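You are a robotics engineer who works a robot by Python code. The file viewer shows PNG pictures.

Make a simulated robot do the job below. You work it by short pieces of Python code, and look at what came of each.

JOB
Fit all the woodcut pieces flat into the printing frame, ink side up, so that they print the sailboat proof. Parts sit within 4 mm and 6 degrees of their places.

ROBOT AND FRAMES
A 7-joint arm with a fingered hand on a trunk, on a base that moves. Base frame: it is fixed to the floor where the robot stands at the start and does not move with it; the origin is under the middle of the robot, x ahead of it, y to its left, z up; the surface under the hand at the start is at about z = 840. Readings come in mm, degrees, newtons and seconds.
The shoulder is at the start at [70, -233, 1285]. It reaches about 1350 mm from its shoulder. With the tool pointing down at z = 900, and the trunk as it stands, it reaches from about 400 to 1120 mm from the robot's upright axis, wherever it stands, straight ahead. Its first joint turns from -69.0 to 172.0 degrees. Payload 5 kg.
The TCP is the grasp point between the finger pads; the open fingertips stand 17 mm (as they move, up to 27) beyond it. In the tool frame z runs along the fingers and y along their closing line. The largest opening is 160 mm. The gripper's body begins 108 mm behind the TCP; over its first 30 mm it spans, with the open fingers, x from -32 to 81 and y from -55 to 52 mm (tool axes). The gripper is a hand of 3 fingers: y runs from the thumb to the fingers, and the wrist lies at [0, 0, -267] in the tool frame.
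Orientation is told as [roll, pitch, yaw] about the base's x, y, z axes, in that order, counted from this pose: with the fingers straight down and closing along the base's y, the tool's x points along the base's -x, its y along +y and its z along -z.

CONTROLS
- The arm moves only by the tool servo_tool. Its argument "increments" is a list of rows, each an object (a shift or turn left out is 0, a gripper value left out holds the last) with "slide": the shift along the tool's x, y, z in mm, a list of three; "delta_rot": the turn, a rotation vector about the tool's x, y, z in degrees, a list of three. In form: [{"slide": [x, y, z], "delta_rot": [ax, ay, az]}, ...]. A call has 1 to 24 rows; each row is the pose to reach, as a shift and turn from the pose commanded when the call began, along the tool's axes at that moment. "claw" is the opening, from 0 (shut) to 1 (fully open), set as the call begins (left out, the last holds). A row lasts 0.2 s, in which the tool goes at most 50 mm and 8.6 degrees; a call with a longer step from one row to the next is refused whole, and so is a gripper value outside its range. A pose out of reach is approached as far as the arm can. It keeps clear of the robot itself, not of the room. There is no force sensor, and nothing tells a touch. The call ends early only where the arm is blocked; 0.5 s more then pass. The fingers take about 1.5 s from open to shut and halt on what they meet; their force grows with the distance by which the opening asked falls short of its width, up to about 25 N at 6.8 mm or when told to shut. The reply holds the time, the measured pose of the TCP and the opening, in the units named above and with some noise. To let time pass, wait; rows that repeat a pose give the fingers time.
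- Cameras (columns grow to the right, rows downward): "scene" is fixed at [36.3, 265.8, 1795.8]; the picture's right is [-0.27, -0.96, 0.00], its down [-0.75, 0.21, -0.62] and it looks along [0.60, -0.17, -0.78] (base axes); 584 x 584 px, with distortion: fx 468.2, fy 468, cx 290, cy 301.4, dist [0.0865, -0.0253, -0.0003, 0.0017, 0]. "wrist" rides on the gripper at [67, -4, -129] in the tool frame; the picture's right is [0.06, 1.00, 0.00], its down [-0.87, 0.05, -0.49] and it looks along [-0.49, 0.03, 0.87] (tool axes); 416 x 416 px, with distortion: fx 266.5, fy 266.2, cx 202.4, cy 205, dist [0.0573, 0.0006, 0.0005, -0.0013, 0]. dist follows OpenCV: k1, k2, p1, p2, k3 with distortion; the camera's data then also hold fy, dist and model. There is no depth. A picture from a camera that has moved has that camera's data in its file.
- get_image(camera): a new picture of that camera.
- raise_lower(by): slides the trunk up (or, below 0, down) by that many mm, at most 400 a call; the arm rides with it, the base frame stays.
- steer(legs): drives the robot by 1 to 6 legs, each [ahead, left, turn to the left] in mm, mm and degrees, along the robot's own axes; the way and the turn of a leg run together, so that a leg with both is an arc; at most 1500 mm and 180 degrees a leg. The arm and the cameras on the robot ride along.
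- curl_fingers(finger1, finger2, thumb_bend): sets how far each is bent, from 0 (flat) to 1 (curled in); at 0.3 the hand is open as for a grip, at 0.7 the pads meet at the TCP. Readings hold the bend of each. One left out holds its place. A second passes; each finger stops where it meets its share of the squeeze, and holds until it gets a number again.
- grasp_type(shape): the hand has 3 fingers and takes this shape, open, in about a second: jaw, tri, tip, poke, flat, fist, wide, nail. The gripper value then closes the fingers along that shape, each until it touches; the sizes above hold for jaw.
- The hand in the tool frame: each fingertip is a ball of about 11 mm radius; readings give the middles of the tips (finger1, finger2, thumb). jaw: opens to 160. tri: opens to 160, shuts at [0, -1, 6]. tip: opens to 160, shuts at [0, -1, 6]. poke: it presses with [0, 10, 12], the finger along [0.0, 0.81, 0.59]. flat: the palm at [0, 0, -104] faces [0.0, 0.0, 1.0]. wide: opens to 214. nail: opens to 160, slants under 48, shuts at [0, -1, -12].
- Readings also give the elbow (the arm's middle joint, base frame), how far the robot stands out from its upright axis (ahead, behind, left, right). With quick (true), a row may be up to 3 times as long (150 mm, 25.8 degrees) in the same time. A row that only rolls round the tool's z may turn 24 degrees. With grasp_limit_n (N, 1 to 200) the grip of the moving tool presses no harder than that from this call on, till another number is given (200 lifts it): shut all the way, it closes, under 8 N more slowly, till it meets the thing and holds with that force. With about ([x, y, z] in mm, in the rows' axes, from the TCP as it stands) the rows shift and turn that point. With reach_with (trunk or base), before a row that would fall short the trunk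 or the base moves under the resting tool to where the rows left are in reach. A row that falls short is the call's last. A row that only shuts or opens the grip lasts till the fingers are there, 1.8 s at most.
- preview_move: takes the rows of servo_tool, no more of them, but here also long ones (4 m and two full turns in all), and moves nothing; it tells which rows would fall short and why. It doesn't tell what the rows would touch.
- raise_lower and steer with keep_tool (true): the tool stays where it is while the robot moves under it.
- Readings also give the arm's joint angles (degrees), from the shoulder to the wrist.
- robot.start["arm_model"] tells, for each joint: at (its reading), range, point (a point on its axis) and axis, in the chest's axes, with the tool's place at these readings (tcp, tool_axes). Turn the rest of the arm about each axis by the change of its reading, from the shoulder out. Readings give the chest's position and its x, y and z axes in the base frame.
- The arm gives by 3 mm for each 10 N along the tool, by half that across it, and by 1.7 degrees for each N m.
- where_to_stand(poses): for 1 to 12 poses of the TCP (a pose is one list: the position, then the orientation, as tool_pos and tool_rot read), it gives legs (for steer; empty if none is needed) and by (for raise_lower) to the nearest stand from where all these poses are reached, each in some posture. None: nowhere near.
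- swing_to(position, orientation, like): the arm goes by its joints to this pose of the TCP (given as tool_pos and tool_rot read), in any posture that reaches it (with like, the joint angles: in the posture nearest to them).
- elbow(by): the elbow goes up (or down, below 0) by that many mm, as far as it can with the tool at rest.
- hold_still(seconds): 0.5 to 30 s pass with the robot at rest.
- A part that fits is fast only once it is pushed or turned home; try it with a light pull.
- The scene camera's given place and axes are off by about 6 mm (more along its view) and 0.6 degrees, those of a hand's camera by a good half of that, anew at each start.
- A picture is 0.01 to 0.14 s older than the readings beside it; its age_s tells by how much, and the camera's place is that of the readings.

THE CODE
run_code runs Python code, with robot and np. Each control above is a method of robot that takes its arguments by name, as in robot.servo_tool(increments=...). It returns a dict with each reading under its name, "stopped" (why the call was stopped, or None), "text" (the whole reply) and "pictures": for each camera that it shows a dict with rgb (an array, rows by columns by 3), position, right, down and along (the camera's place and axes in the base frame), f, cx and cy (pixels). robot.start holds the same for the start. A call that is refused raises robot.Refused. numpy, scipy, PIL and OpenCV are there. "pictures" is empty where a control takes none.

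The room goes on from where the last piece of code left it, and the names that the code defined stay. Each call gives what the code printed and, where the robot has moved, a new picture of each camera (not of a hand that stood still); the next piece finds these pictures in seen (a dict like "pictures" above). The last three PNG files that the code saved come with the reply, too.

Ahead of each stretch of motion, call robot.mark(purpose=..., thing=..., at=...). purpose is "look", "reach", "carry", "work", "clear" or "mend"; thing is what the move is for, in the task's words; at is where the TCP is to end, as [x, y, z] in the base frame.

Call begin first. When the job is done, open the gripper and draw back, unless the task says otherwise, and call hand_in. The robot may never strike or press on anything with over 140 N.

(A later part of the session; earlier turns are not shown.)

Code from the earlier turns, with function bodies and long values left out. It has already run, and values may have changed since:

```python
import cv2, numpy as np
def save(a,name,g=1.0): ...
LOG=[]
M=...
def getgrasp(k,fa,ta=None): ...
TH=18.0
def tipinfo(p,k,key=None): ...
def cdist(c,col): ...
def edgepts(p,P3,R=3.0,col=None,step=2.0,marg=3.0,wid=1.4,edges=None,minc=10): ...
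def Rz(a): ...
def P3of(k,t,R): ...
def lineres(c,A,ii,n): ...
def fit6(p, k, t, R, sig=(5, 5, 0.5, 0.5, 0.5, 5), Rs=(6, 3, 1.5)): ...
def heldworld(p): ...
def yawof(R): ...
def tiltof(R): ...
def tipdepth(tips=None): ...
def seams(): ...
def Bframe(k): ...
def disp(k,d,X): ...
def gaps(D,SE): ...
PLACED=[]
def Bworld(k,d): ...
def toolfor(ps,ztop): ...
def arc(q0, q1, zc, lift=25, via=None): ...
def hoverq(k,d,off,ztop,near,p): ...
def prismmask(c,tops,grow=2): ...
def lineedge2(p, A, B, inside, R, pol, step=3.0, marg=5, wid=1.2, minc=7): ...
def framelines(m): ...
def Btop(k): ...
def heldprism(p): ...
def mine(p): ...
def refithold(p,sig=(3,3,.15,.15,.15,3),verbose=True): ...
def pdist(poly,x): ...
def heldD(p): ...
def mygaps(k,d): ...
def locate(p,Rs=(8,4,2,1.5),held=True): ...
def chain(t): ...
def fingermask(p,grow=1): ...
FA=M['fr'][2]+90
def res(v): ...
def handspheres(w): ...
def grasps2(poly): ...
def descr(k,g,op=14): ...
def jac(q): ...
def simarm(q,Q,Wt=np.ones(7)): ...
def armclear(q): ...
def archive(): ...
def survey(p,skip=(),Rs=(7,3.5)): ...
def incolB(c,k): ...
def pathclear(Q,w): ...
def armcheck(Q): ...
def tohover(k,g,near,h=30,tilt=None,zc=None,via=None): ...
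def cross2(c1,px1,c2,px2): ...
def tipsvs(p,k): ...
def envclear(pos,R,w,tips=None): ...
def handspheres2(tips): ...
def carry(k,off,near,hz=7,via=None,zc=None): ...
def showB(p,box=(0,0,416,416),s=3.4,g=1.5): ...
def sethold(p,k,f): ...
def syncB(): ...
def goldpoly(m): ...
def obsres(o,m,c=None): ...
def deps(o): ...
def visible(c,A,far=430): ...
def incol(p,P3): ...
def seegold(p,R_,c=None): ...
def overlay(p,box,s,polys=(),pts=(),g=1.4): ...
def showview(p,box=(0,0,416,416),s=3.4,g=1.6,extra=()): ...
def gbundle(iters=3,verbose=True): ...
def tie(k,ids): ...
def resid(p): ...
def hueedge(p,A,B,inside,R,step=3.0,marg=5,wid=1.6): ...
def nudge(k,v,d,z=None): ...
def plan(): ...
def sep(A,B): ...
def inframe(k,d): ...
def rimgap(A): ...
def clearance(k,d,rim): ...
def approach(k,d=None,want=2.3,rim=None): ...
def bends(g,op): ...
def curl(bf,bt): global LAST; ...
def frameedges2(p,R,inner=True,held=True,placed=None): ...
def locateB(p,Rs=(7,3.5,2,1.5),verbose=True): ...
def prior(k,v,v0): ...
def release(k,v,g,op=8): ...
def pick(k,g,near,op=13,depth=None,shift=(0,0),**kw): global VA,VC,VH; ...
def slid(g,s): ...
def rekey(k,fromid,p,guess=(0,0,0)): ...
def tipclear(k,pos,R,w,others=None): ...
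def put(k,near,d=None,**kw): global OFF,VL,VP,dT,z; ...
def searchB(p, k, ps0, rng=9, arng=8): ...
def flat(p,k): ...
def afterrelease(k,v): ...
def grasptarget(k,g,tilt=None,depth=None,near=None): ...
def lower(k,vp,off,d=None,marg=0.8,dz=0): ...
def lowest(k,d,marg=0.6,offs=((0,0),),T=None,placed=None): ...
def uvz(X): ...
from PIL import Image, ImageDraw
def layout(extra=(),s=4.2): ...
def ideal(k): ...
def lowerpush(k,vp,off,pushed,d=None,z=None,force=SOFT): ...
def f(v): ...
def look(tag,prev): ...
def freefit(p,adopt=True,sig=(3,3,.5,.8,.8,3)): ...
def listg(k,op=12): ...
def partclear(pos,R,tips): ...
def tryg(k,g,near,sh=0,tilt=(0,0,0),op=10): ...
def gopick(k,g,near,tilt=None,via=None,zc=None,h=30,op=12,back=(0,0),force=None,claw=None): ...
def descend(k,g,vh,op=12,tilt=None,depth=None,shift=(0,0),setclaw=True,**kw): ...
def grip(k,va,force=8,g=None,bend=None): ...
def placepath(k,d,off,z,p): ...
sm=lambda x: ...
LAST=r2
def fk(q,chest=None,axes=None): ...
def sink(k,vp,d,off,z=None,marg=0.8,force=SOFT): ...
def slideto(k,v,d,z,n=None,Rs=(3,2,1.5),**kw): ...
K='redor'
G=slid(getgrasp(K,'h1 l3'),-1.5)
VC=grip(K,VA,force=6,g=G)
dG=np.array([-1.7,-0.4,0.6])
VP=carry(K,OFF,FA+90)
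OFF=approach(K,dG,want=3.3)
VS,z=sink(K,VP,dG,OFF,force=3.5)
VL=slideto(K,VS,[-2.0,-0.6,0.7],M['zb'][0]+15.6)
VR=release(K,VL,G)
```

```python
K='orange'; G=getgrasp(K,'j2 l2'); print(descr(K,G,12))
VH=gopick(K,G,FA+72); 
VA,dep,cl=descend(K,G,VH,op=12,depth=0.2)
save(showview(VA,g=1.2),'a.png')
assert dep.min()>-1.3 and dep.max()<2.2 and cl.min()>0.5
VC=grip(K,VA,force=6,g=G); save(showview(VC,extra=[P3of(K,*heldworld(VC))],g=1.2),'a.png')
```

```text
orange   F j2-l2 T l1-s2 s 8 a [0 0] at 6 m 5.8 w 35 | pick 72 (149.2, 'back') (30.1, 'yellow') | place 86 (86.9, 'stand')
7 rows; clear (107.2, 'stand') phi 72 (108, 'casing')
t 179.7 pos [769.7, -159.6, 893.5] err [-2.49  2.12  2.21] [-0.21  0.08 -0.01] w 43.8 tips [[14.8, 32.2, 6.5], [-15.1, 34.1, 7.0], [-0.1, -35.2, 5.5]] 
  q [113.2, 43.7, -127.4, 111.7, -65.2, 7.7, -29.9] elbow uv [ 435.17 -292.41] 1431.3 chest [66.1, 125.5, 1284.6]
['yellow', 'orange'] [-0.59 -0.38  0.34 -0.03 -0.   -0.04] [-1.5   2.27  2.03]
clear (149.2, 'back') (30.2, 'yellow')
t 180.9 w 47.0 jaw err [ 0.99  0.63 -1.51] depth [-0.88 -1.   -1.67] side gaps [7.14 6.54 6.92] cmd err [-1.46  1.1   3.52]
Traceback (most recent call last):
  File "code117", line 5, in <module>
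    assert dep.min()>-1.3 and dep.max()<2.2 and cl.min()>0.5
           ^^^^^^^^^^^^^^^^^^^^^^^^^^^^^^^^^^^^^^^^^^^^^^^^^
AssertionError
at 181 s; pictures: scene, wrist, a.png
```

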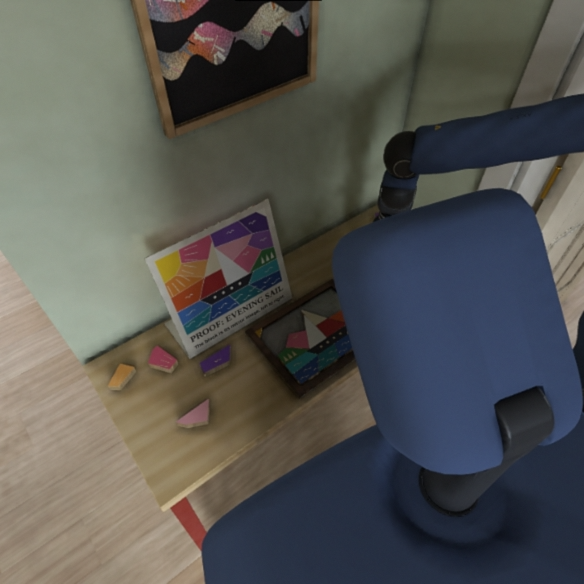

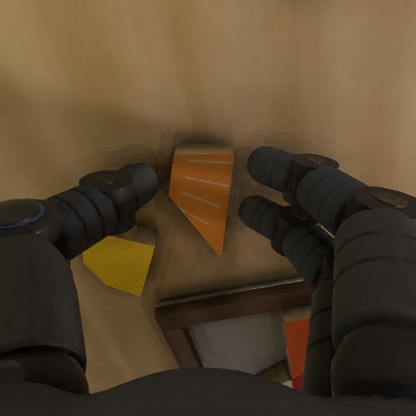

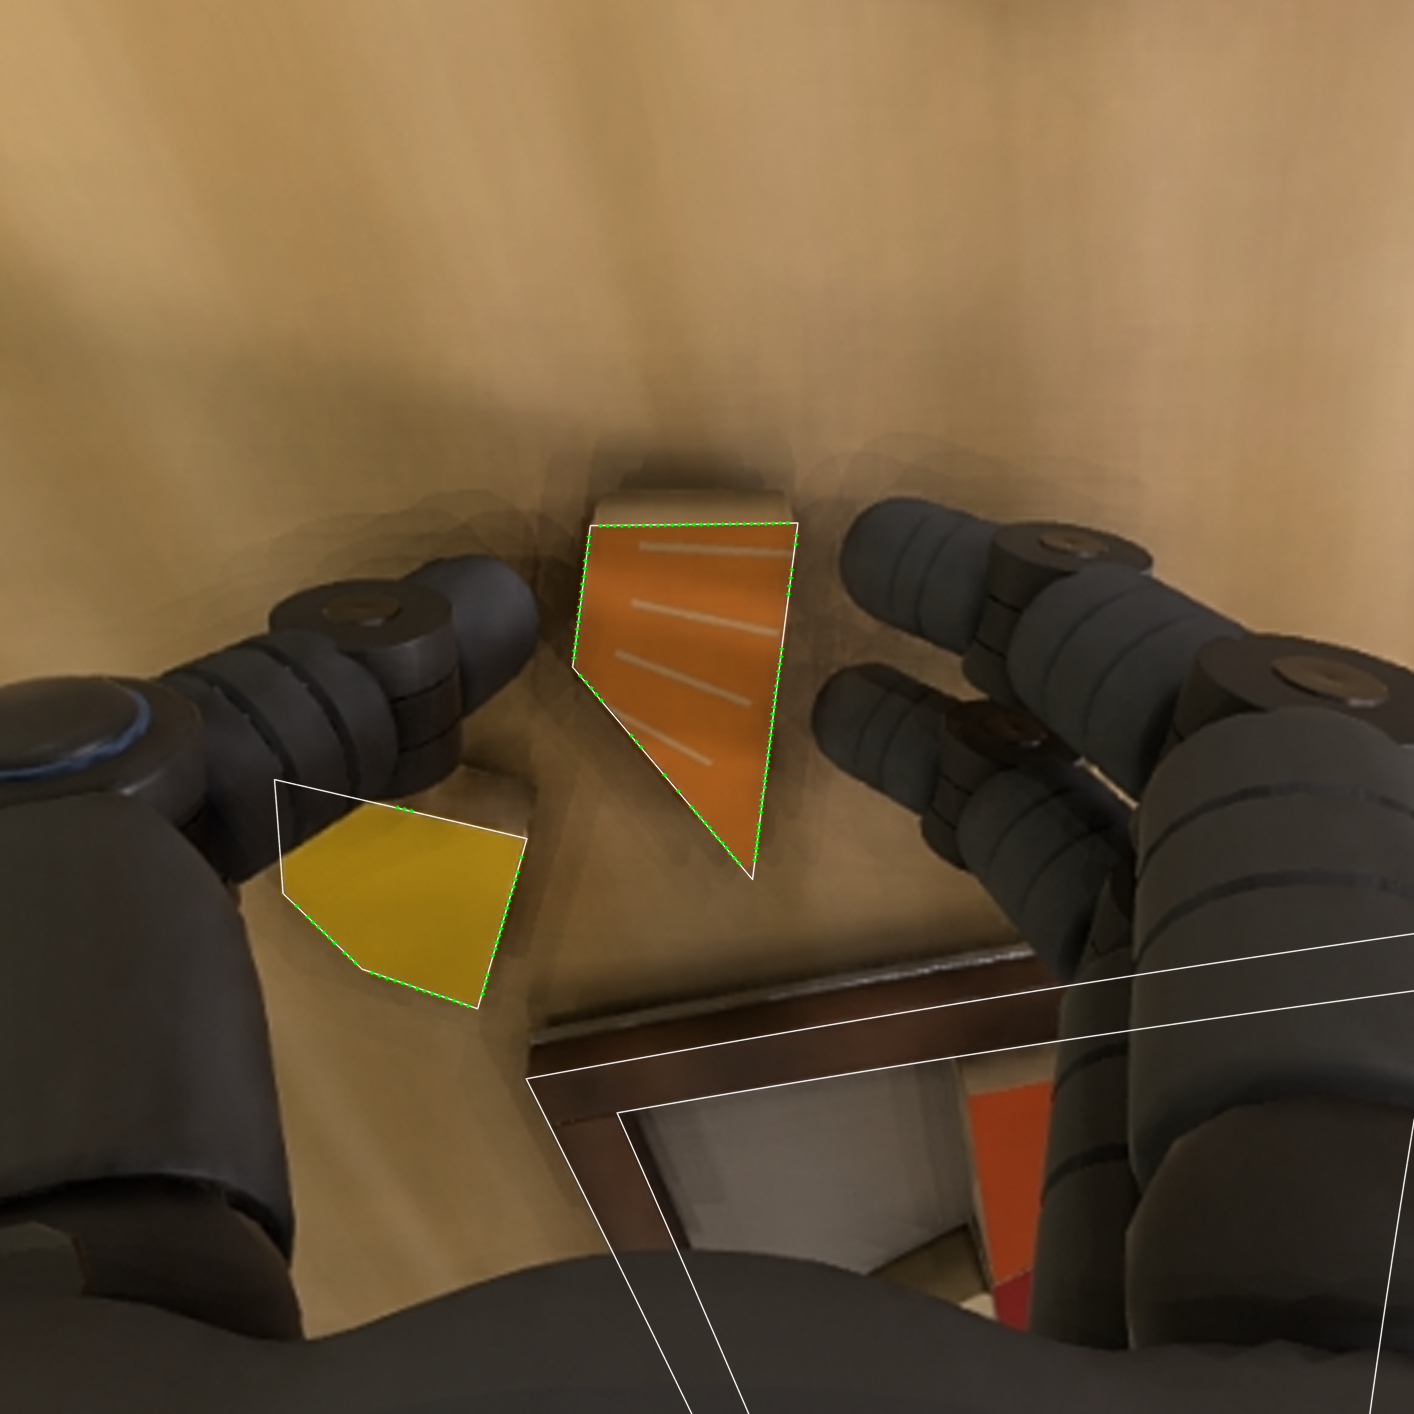

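```python
VC=grip(K,VA,force=5,g=G); freefit(VC,adopt=False); save(showview(VC,extra=[P3of(K,*heldworld(VC))],g=1.2),'a.png')
```

```text
w 31.8 piece moved [-0.9   0.21  0.02  0.17  0.05  0.64] cnt [ 7 21 25 26] res 0.06 tips in piece [[21.9, -23.4, 0.4], [-7.7, -22.1, 0.4], [11.6, 31.2, 1.2]] ['yellow']
free fit [-0.01  0.11 -0.2   0.24  0.15  0.06] +- [0.06 0.24 0.48 0.5  0.8  0.15] res 0.05 [ 7 20 25 26]
at 182 s; pictures: scene, wrist, a.png
```

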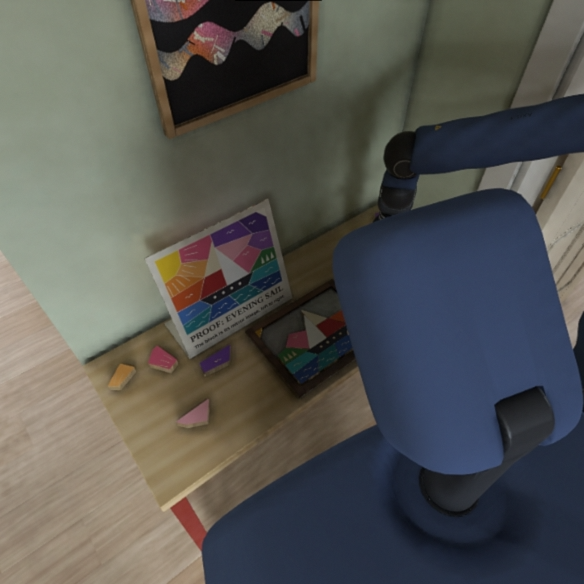

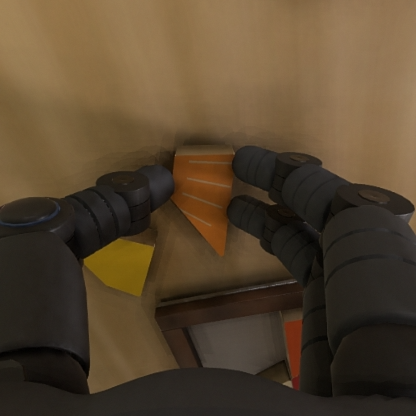

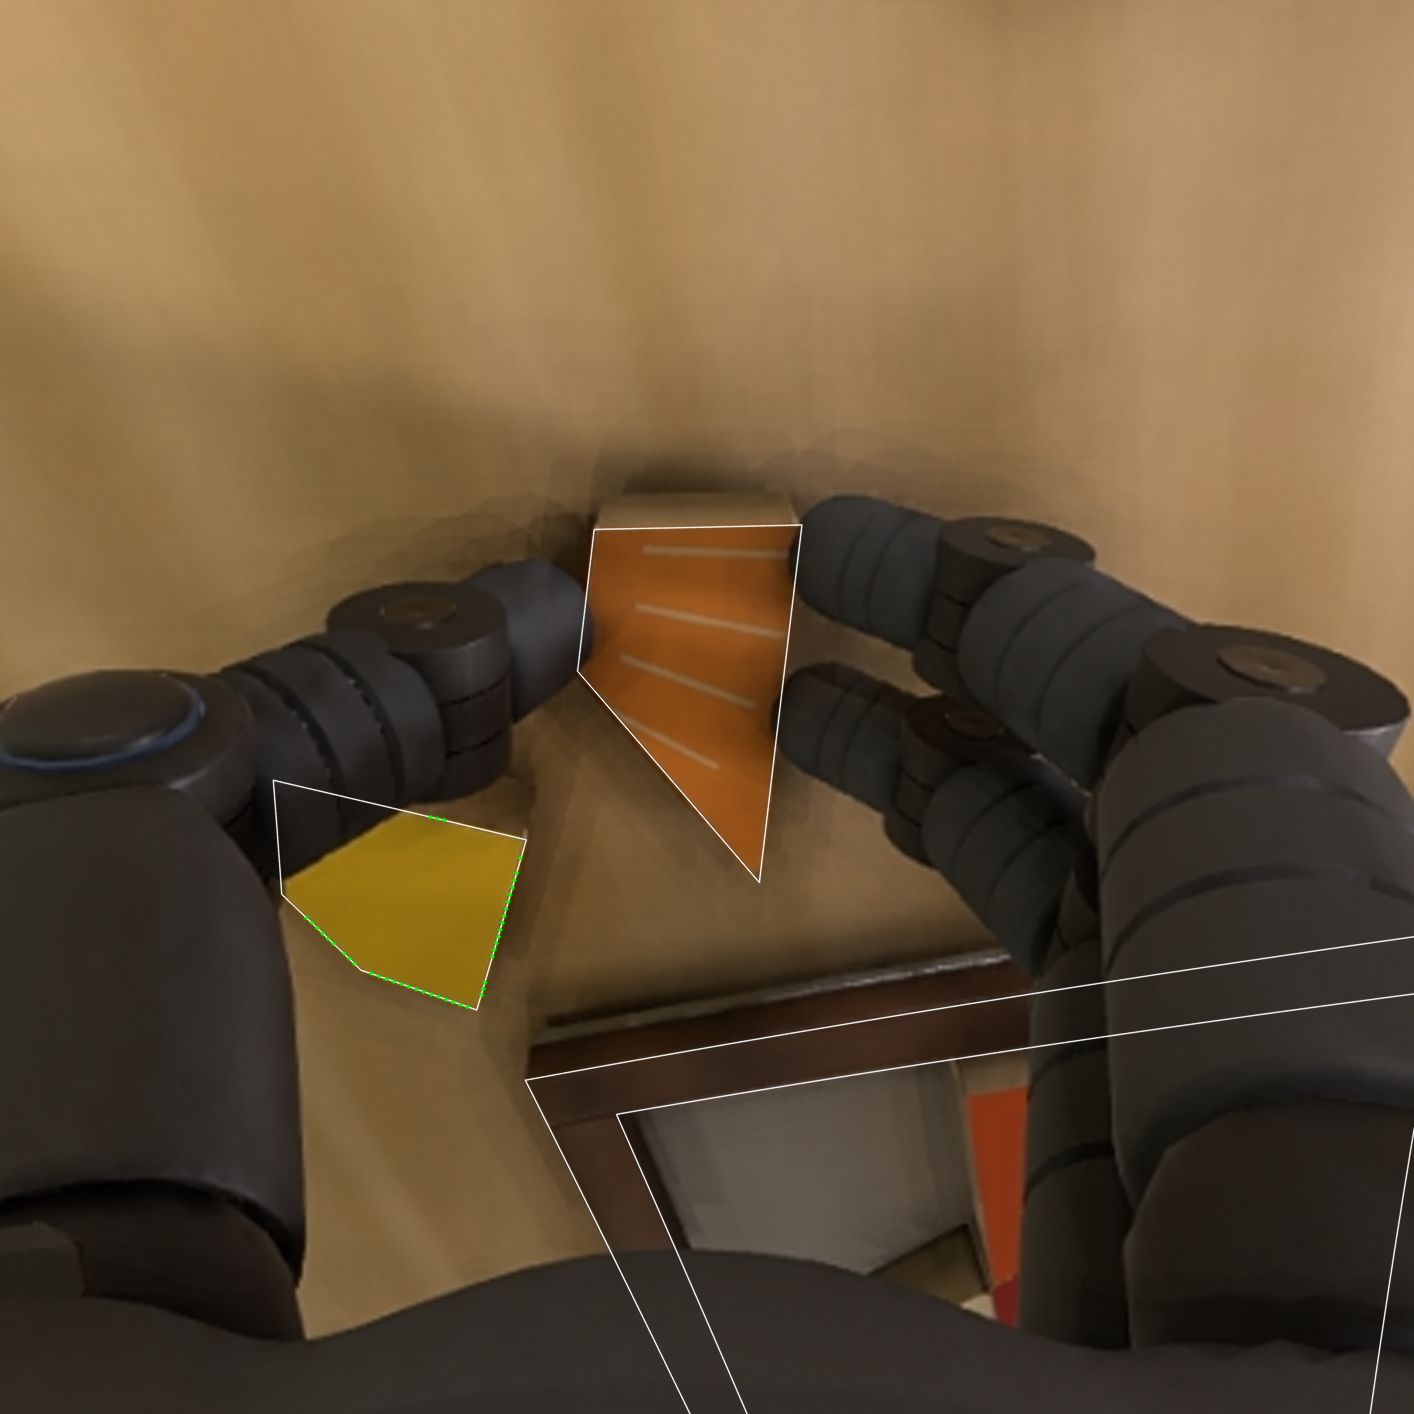

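```python
dG=np.array([-1.6,-1.4,0.4]); OFF=approach(K,dG,want=3.3)
VP=carry(K,OFF,FA+86); freefit(VP); print(heldD(VP)); save(showB(VP,g=1.3),'a.png'); print({k:Bframe(k).round(1).tolist() for k in PLACED}); print(mygaps(K,dG))
assert np.linalg.norm(heldD(VP)[0][:2]-dG[:2]-OFF)<6 and heldD(VP)[2]<2
OFF=approach(K,dG,want=3.3); VS,z=sink(K,VP,dG,OFF,force=4,marg=1.2); save(showB(VS,g=1.3),'b.png')
```

```text
approach offset [1.39 7.88] clearance 3.5 over rim
6 rows; clear (89.7, 'stand') phi 85.19902545290222
t 183.9 pos [707.5, -31.5, 896.3] err [-1.26  3.54  2.52] [-0.24  0.17 -0.6 ] w 30.1 tips [[15.1, 26.2, 8.0], [-14.5, 27.4, 6.0], [0.1, -27.3, 5.4]] 
  q [109.4, 35.7, -119.8, 120.0, -67.0, 4.5, -25.6] elbow uv [ 394.67 -219.64] 1424.6 chest [66.3, 126.0, 1284.9]
in hand: change [-0.03 -0.18  0.05  0.06  0.03 -0.1 ] cnt [ 7 33 29 26] res 0.10
view corr [ 0.93  0.33 -0.49 -0.04 -0.13 -0.06] sd [0.11 0.07 0.11] seen 11 moved {'navy': [0.1, 0.1, 0.4], 'teal3': [0.0, 0.1, 0.4], 'red': [0.1, 0.1, -0.5]} res 0.13
held (array([-1.08,  7.09, -0.64]), np.float64(25.682371662427272), np.float64(0.22979764571556796)) cmd err [-0.42  3.36  2.12]
free fit [-0.03  0.1  -0.13  0.27  0.52  0.09] +- [0.09 0.25 0.53 0.58 0.87 0.16] res 0.09 [ 7 33 30 26]
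tips in piece [[21.8, -23.3, 0.3], [-7.8, -22.0, 0.2], [11.4, 31.3, 1.3]]
(array([-1.1 ,  7.09, -0.6 ]), np.float64(25.68533400924457), np.float64(0.3413959232854197))
{'navy': [-1.2, -0.6, 0.1], 'teal3': [-0.2, -1.0, -0.5], 'teal2': [-0.8, -0.1, 1.0], 'blue': [-0.3, 0.7, 0.8], 'teal1': [-0.1, -0.9, 0.1], 'hull': [-1.3, -0.4, 0.4], 'lblue': [-0.1, -0.5, 0.5], 'white': [-1.8, -1.3, 0.3], 'green': [1.2, -0.7, -2.7], 'pink': [-0.1, 0.1, -0.2], 'red': [-2.5, 0.8, 0.1], 'cream': [-2.0, 0.3, -1.3], 'redor': [-0.2, 1.9, 3.5]}
[('redor', [-0.2, -4.3]), ('rim', [2.9, 3.1])]
approach offset [2.74 7.52] clearance 3.4 over rim
release height 13.2 (redor)
in hand: change [ 0.31  0.1  -0.21 -0.17 -0.05  0.17] cnt [ 7 32 27 26] res 0.35
view corr [-0.28  0.3  -0.35  0.01  0.01 -0.11] sd [0.12 0.1  0.2 ] seen 11 moved {'green': [-0.1, -0.4, 0.2], 'red': [-0.0, 0.2, -0.4]} res 0.12
t 185.6 w 28.6 held (array([1.1 , 4.91, 1.01]), np.float64(12.645664504870524), np.float64(0.22893082258697034)) [('redor', [5.6, 2.6]), ('rim', [-0.0, 0.6])] cmd err [-1.87  2.11  2.18]
at 186 s; pictures: scene, wrist, a.png, b.png
```

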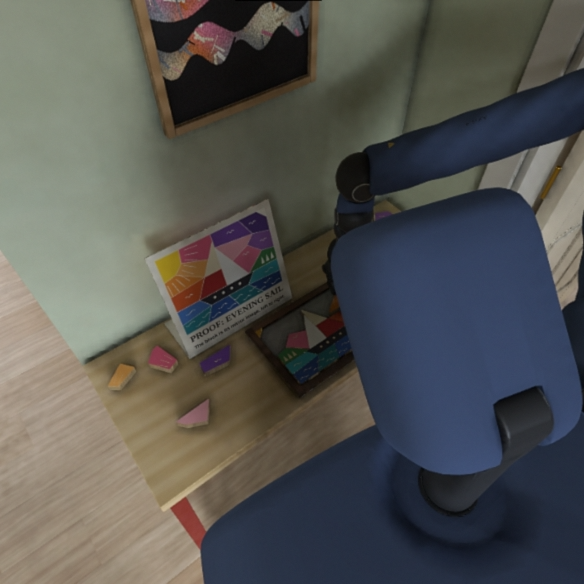

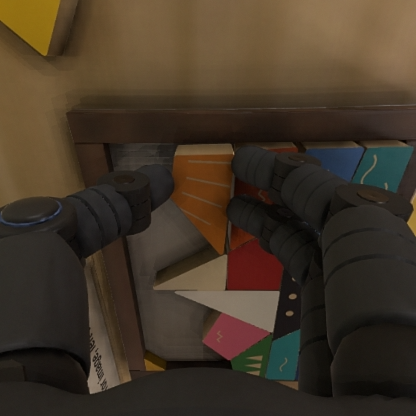

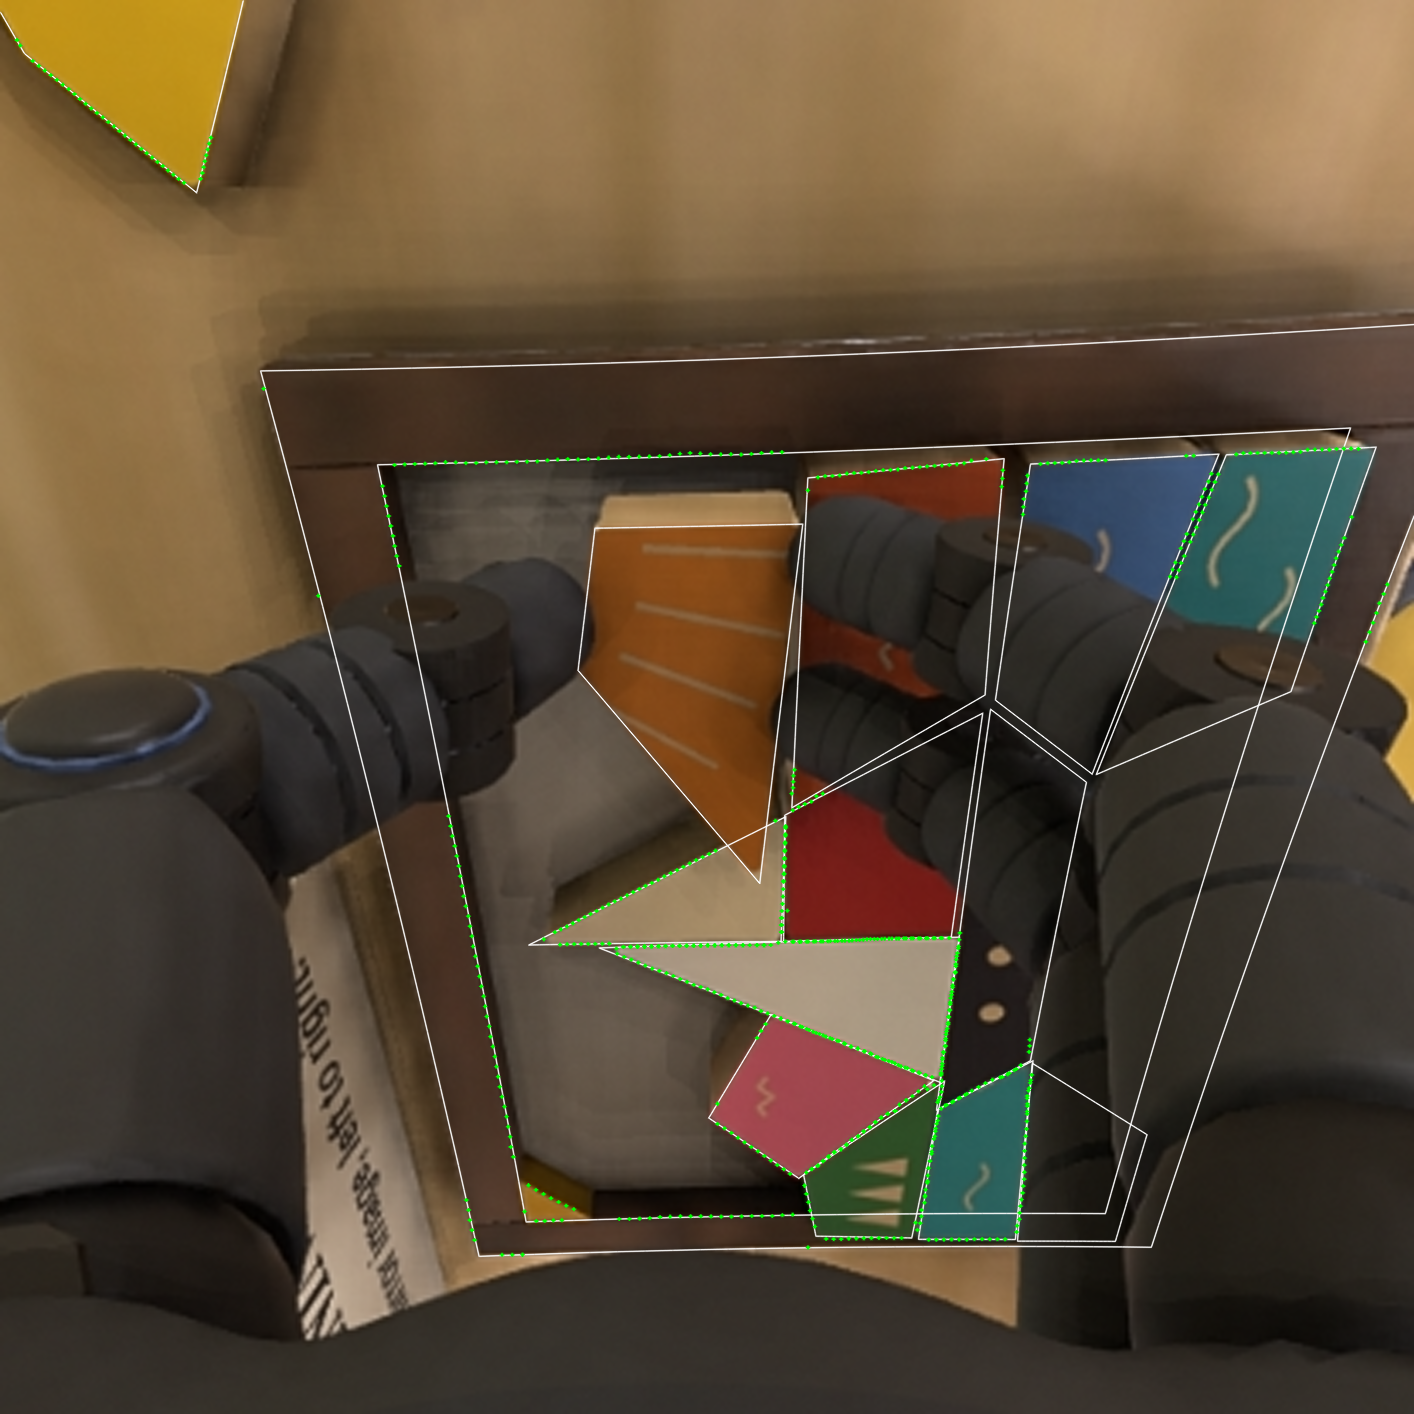

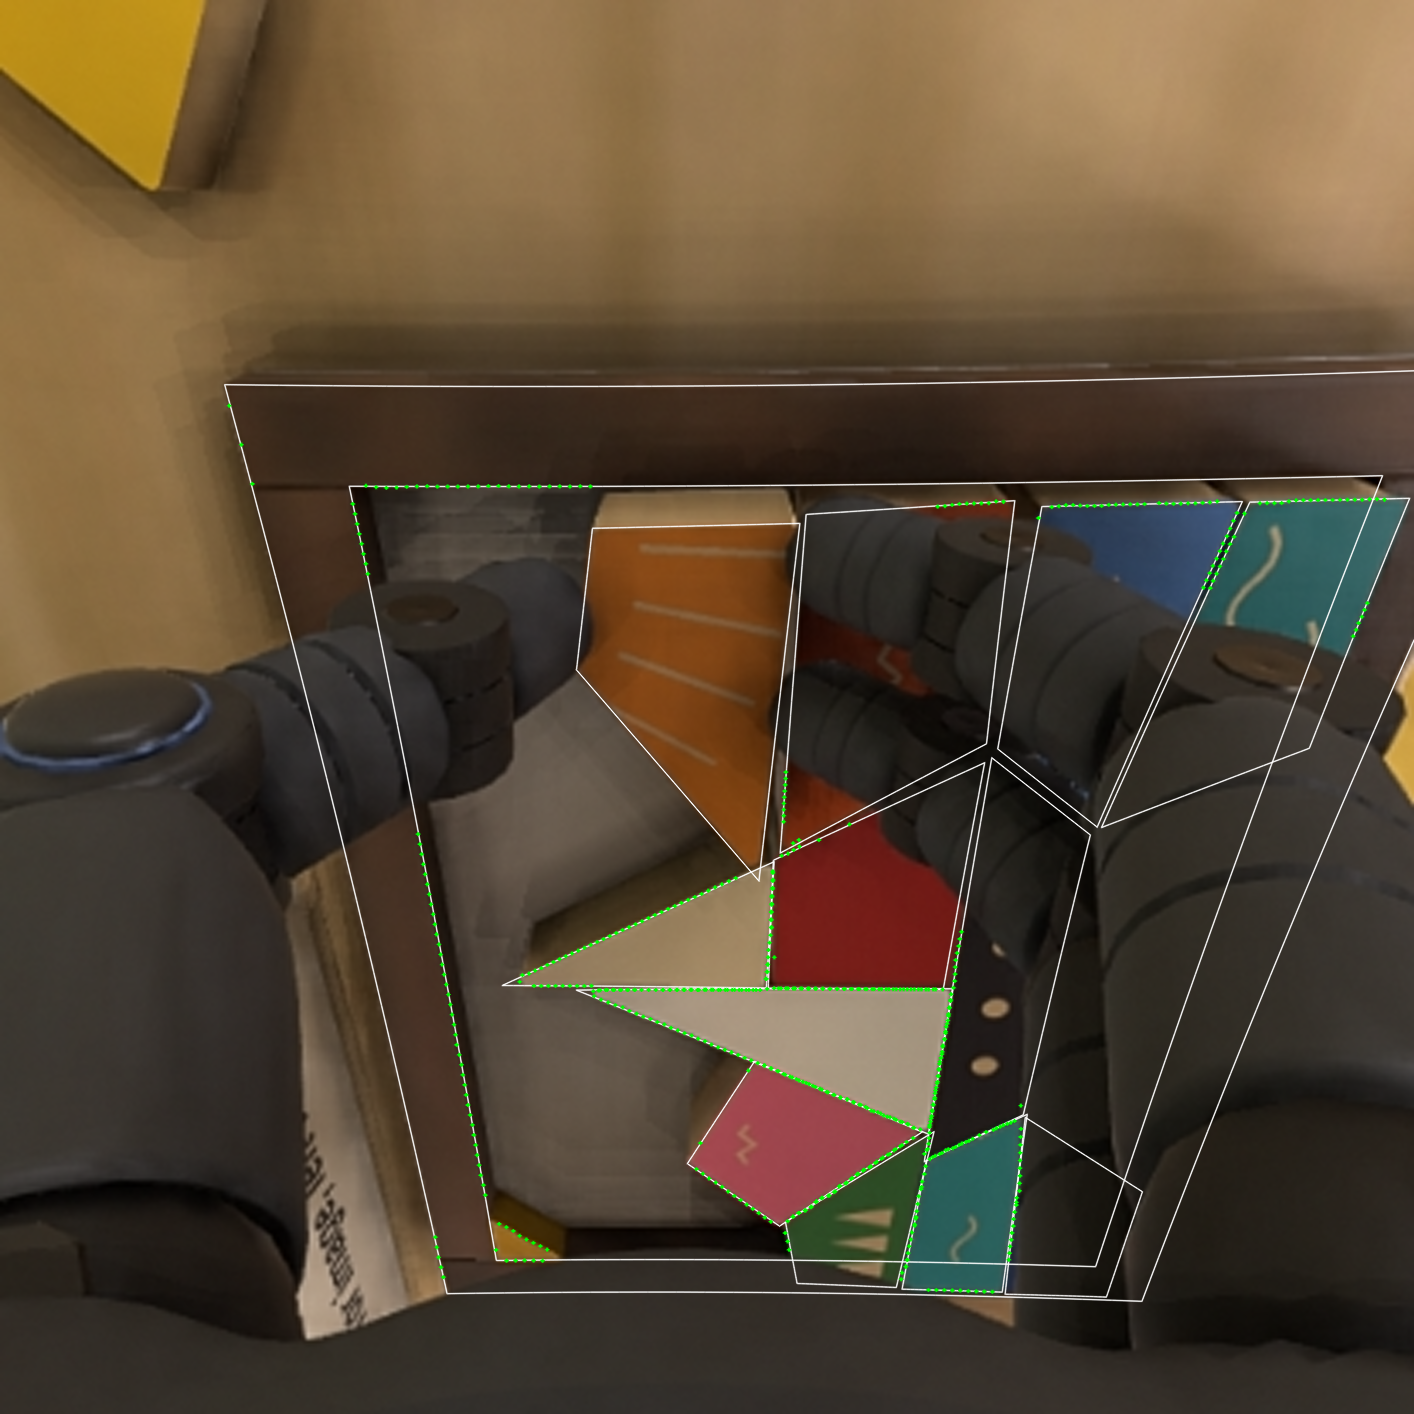

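```python
freefit(VS,adopt=False); print(LAST['fingertips'],[l['r']['fingertips'] for l in LOG[-3:]])
def crop(p,box=(150,120,280,280),s=8,g=1.4):
    a=np.clip(p['rgb'][box[1]:box[3],box[0]:box[2]]*g,0,255).astype(np.uint8); return np.array(Image.fromarray(a).resize(((box[2]-box[0])*s//2,(box[3]-box[1])*s//2),Image.BICUBIC))
V_=look('sunk orange',VS); refithold(V_); freefit(V_,adopt=False)
Image.fromarray(np.concatenate([crop(VC),crop(VP),crop(VS),crop(V_)],1)).save('a.png')
```

```text
free fit [-0.01  0.31 -0.89 -0.72  0.43  0.01] +- [0.09 0.23 0.48 0.55 0.82 0.16] res 0.07 [ 7 32 29 26]
[[15.1, 26.2, 8.0], [-15.1, 27.1, 7.5], [0.1, -27.3, 5.4]] [[[15.1, 26.2, 8.0], [-14.5, 27.4, 6.0], [0.1, -27.3, 5.4]], [[15.1, 26.2, 8.0], [-14.5, 27.4, 6.0], [0.1, -27.3, 5.4]], [[15.1, 26.2, 8.0], [-15.1, 27.1, 7.5], [0.1, -27.3, 5.4]]]
in hand: change [-0.    0.05 -0.17 -0.14 -0.04  0.  ] cnt [ 7 32 28 26] res 0.21
free fit [-0.01  0.27 -0.75 -0.58  0.47 -0.  ] +- [0.09 0.23 0.48 0.55 0.83 0.16] res 0.08 [ 7 32 30 26]
at 186 s; pictures: none, as the robot has not moved
```

```python
im=np.concatenate([crop(VC),crop(VP),crop(VS)],1); save(im.astype(np.float32),'c.png'); print(im.shape)
```

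```text
(640, 1560, 3)
at 186 s; pictures: c.png
```

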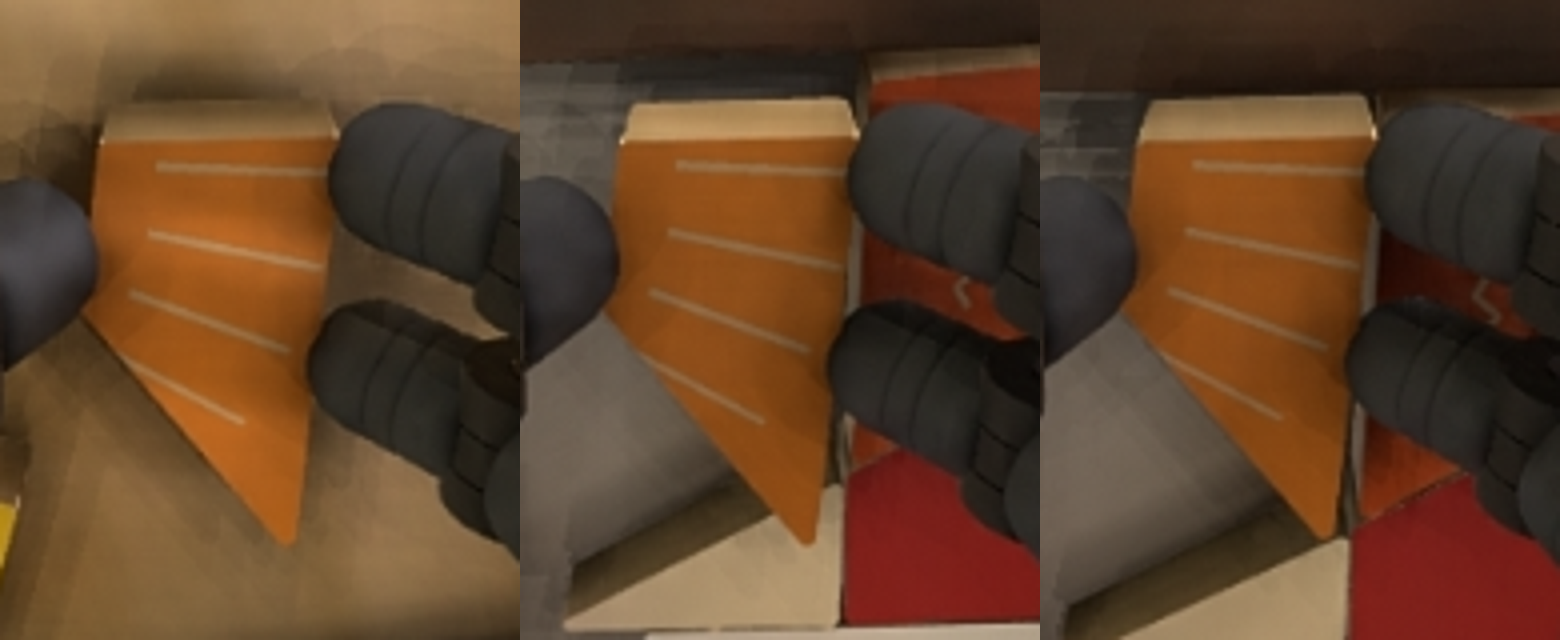

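```python
freefit(V_,adopt=True,sig=(3,3,2,.8,.8,3)); print(heldD(V_),M['fd'][3]-M['zb'][0]+TH)
M['B_redor']=Bworld('redor',np.array([-0.6,0.0,0.6]))
VL=slideto(K,V_,[-1.6,-1.9,0.5],M['zb'][0]+12.2,Rs=(4,2.5,1.5)); save(showB(VL,g=1.3),'b.png'); print({k:Bframe(k).round(1).tolist() for k in PLACED})
```

```text
free fit [-0.01  0.27 -0.75 -0.58  0.47 -0.  ] +- [0.09 0.23 0.48 0.55 0.83 0.16] res 0.08 [ 7 32 30 26]
tips in piece [[22.0, -23.8, 1.3], [-7.6, -22.3, 1.5], [11.9, 30.8, 2.7]]
(array([0.77, 5.  , 1.01]), np.float64(11.67145470794992), np.float64(0.3923380732508466)) 9.555178798675342
in hand: change [ 0.02 -0.    0.   -0.02  0.    0.05] cnt [ 6 33 27 27] res 0.07
view corr [-0.81 -0.33 -0.36  0.   -0.02 -0.12] sd [0.12 0.09 0.13] seen 10 moved {} res 0.12
t 187.2 w 28.4 held (array([-0.46, -1.41,  0.54]), np.float64(13.069575688497366), np.float64(0.3727923333675221)) [('redor', [-0.6, -0.6]), ('rim', [1.7, 2.0])] cmd err [-1.01  1.29  3.09]
free fit [ 0.04 -0.08  0.18 -0.35  0.26 -0.02] +- [0.09 0.22 0.46 0.53 0.81 0.14] res 0.06 [ 6 32 27 27]
{'navy': [-1.1, -0.8, 0.3], 'teal3': [-0.1, -1.1, -0.5], 'teal2': [-0.8, -0.1, 1.0], 'blue': [-0.3, 0.7, 0.8], 'teal1': [-0.2, -0.9, 0.0], 'hull': [-1.3, -0.5, 0.6], 'lblue': [-0.1, -0.6, 0.6], 'white': [-1.9, -1.4, 0.3], 'green': [1.8, -1.0, -2.3], 'pink': [-0.2, -0.1, -0.1], 'red': [-2.6, 0.8, -0.3], 'cream': [-2.2, 0.4, -1.4], 'redor': [-0.7, -0.0, 0.5]}
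at 187 s; pictures: scene, wrist, b.png
```

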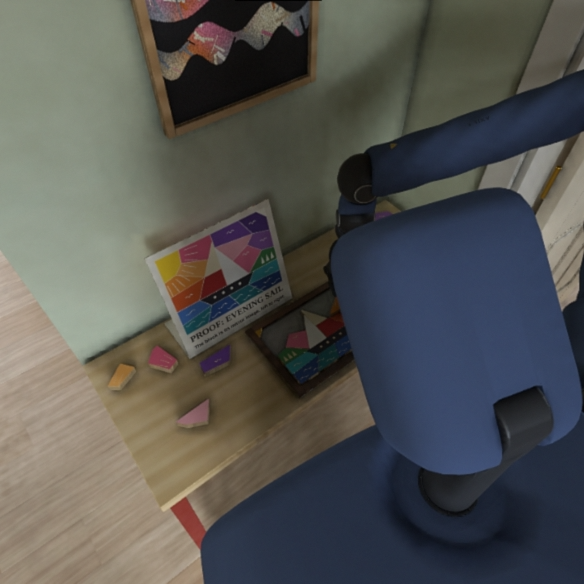

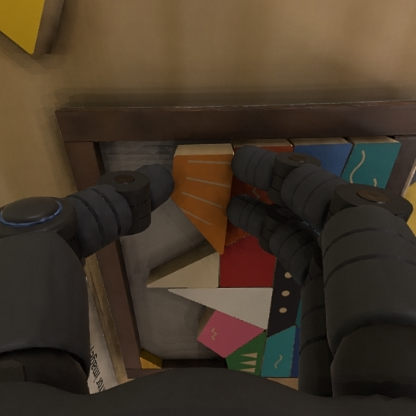

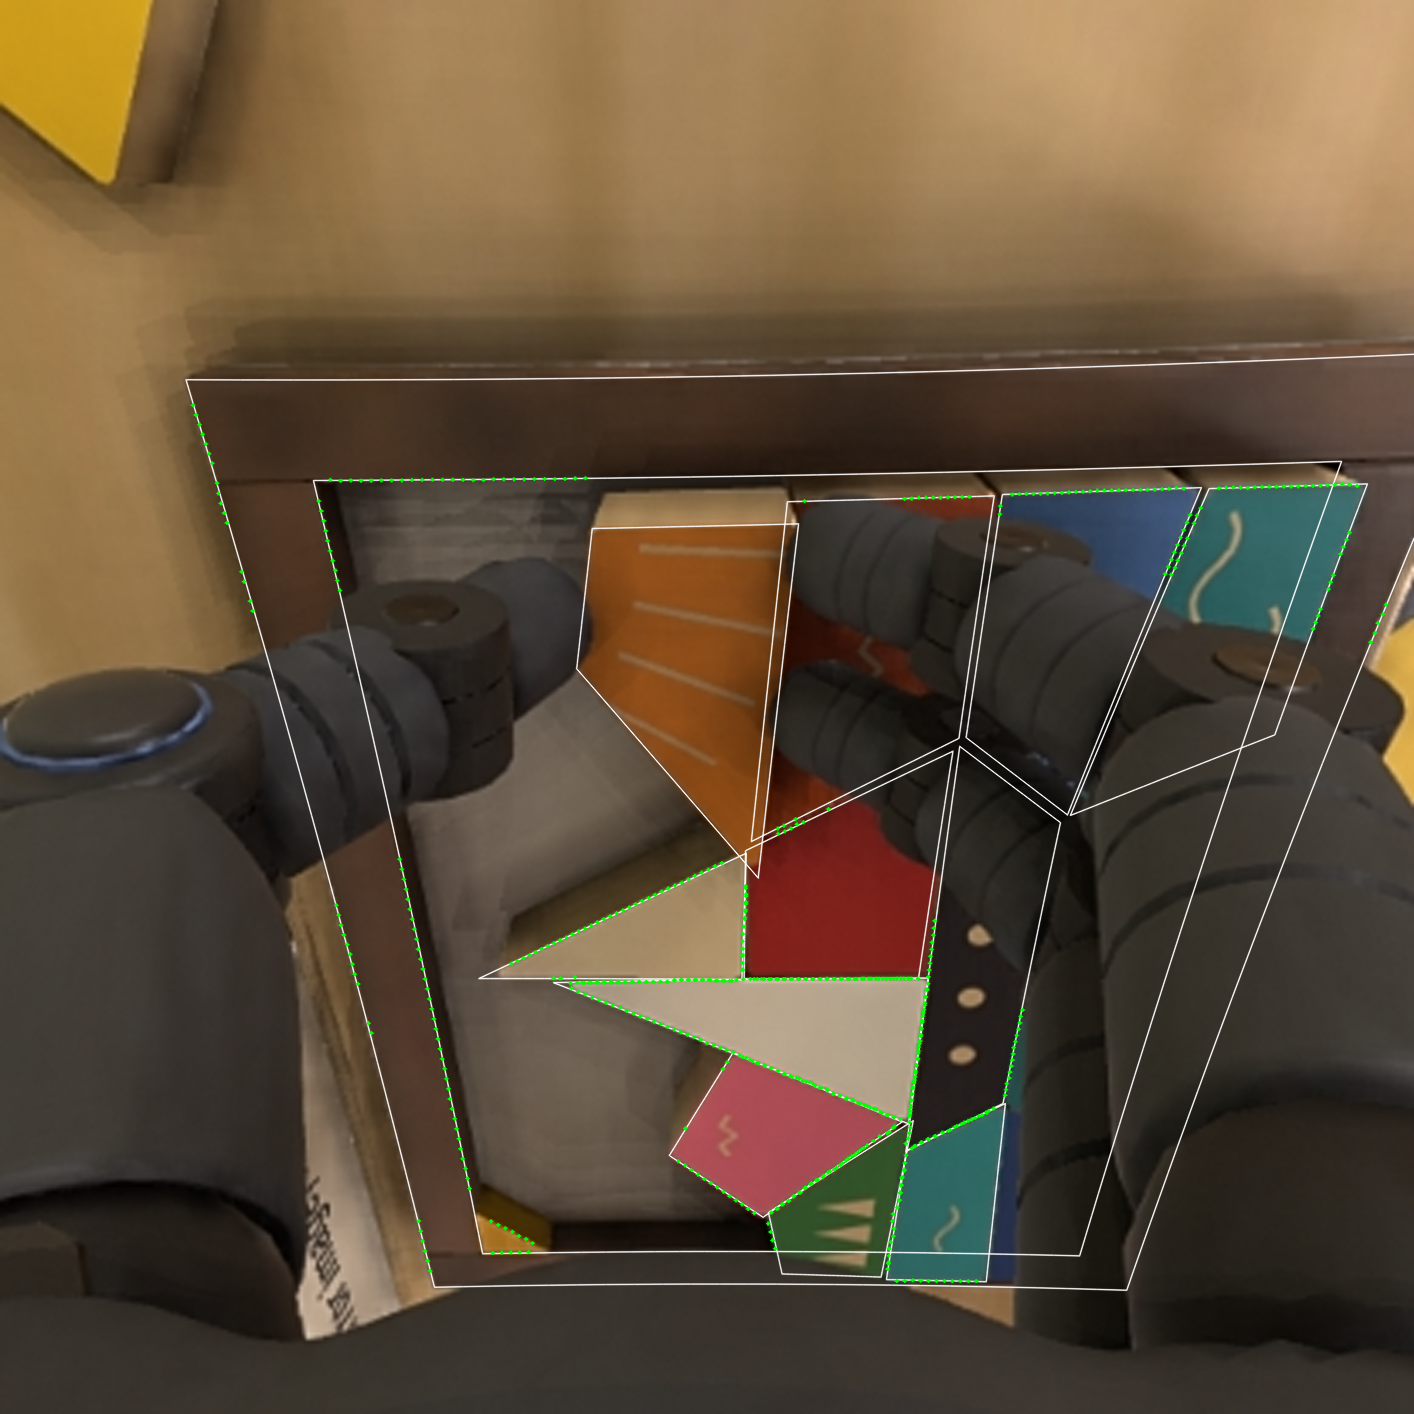

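```python
M['B_redor']=Bworld('redor',np.array([-0.7,-0.7,0.5]))
VL=slideto(K,VL,[-2.0,-0.8,0.5],M['zb'][0]+12.3)
dd=heldD(VL); gp=dict(mygaps(K,dd[0]))
if min(gp['rim'])>2.2:
    VR=release(K,VL,G); save(showB(VR,g=1.3),'b.png'); print({k:Bframe(k).round(1).tolist() for k in PLACED})
else: save(showB(VL,g=1.3),'b.png')
```

```text
in hand: change [ 0.   -0.01  0.01 -0.02 -0.   -0.  ] cnt [ 6 33 27 27] res 0.07
view corr [-0.84 -0.01  0.21  0.05 -0.09  0.01] sd [0.12 0.09 0.13] seen 10 moved {'green': [-0.0, -0.4, 0.3]} res 0.13
t 188.1 w 28.4 held (array([-1.96, -1.64,  0.55]), np.float64(12.095508483442472), np.float64(0.12063560106404705)) [('redor', [-0.2, -0.4]), ('rim', [3.2, 3.5])] cmd err [-1.78  0.94  2.85]
free fit [ 0.05 -0.11  0.24 -0.37  0.16 -0.03] +- [0.09 0.22 0.46 0.53 0.81 0.15] res 0.05 [ 6 32 27 27]
view corr [-0.84  0.04  0.1   0.05 -0.15 -0.  ] sd [0.11 0.09 0.14] seen 13 moved {'navy': [0.0, 0.4, -0.1], 'green': [-0.0, -0.4, 0.5]} res 0.12
orange flatness: dz -0.5+-0.5 tilt [0.06 1.36] +- [0.61 1.06] [16 29 33 11] res 0.08
orange lies at [-0.18 -1.58  0.91] shift on release [1.78 0.06 0.36] [('redor', [-0.0, -0.1]), ('rim', [1.3, 1.8])]
{'navy': [-1.5, -0.6, 0.1], 'teal3': [-0.1, -1.1, -0.8], 'teal2': [-0.7, -0.2, 0.9], 'blue': [-0.3, 0.7, 0.8], 'teal1': [-0.2, -0.9, 0.2], 'hull': [-1.2, -0.5, 0.7], 'lblue': [-0.3, -0.7, 0.8], 'white': [-1.8, -1.3, 0.2], 'green': [2.5, -1.4, -1.5], 'pink': [-0.1, -0.0, -0.2], 'red': [-2.5, 1.0, -0.5], 'cream': [-2.4, 0.5, -1.8], 'redor': [-0.9, -0.7, 1.0], 'orange': [-0.2, -1.6, 0.9]}
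at 189 s; pictures: scene, wrist, b.png
```

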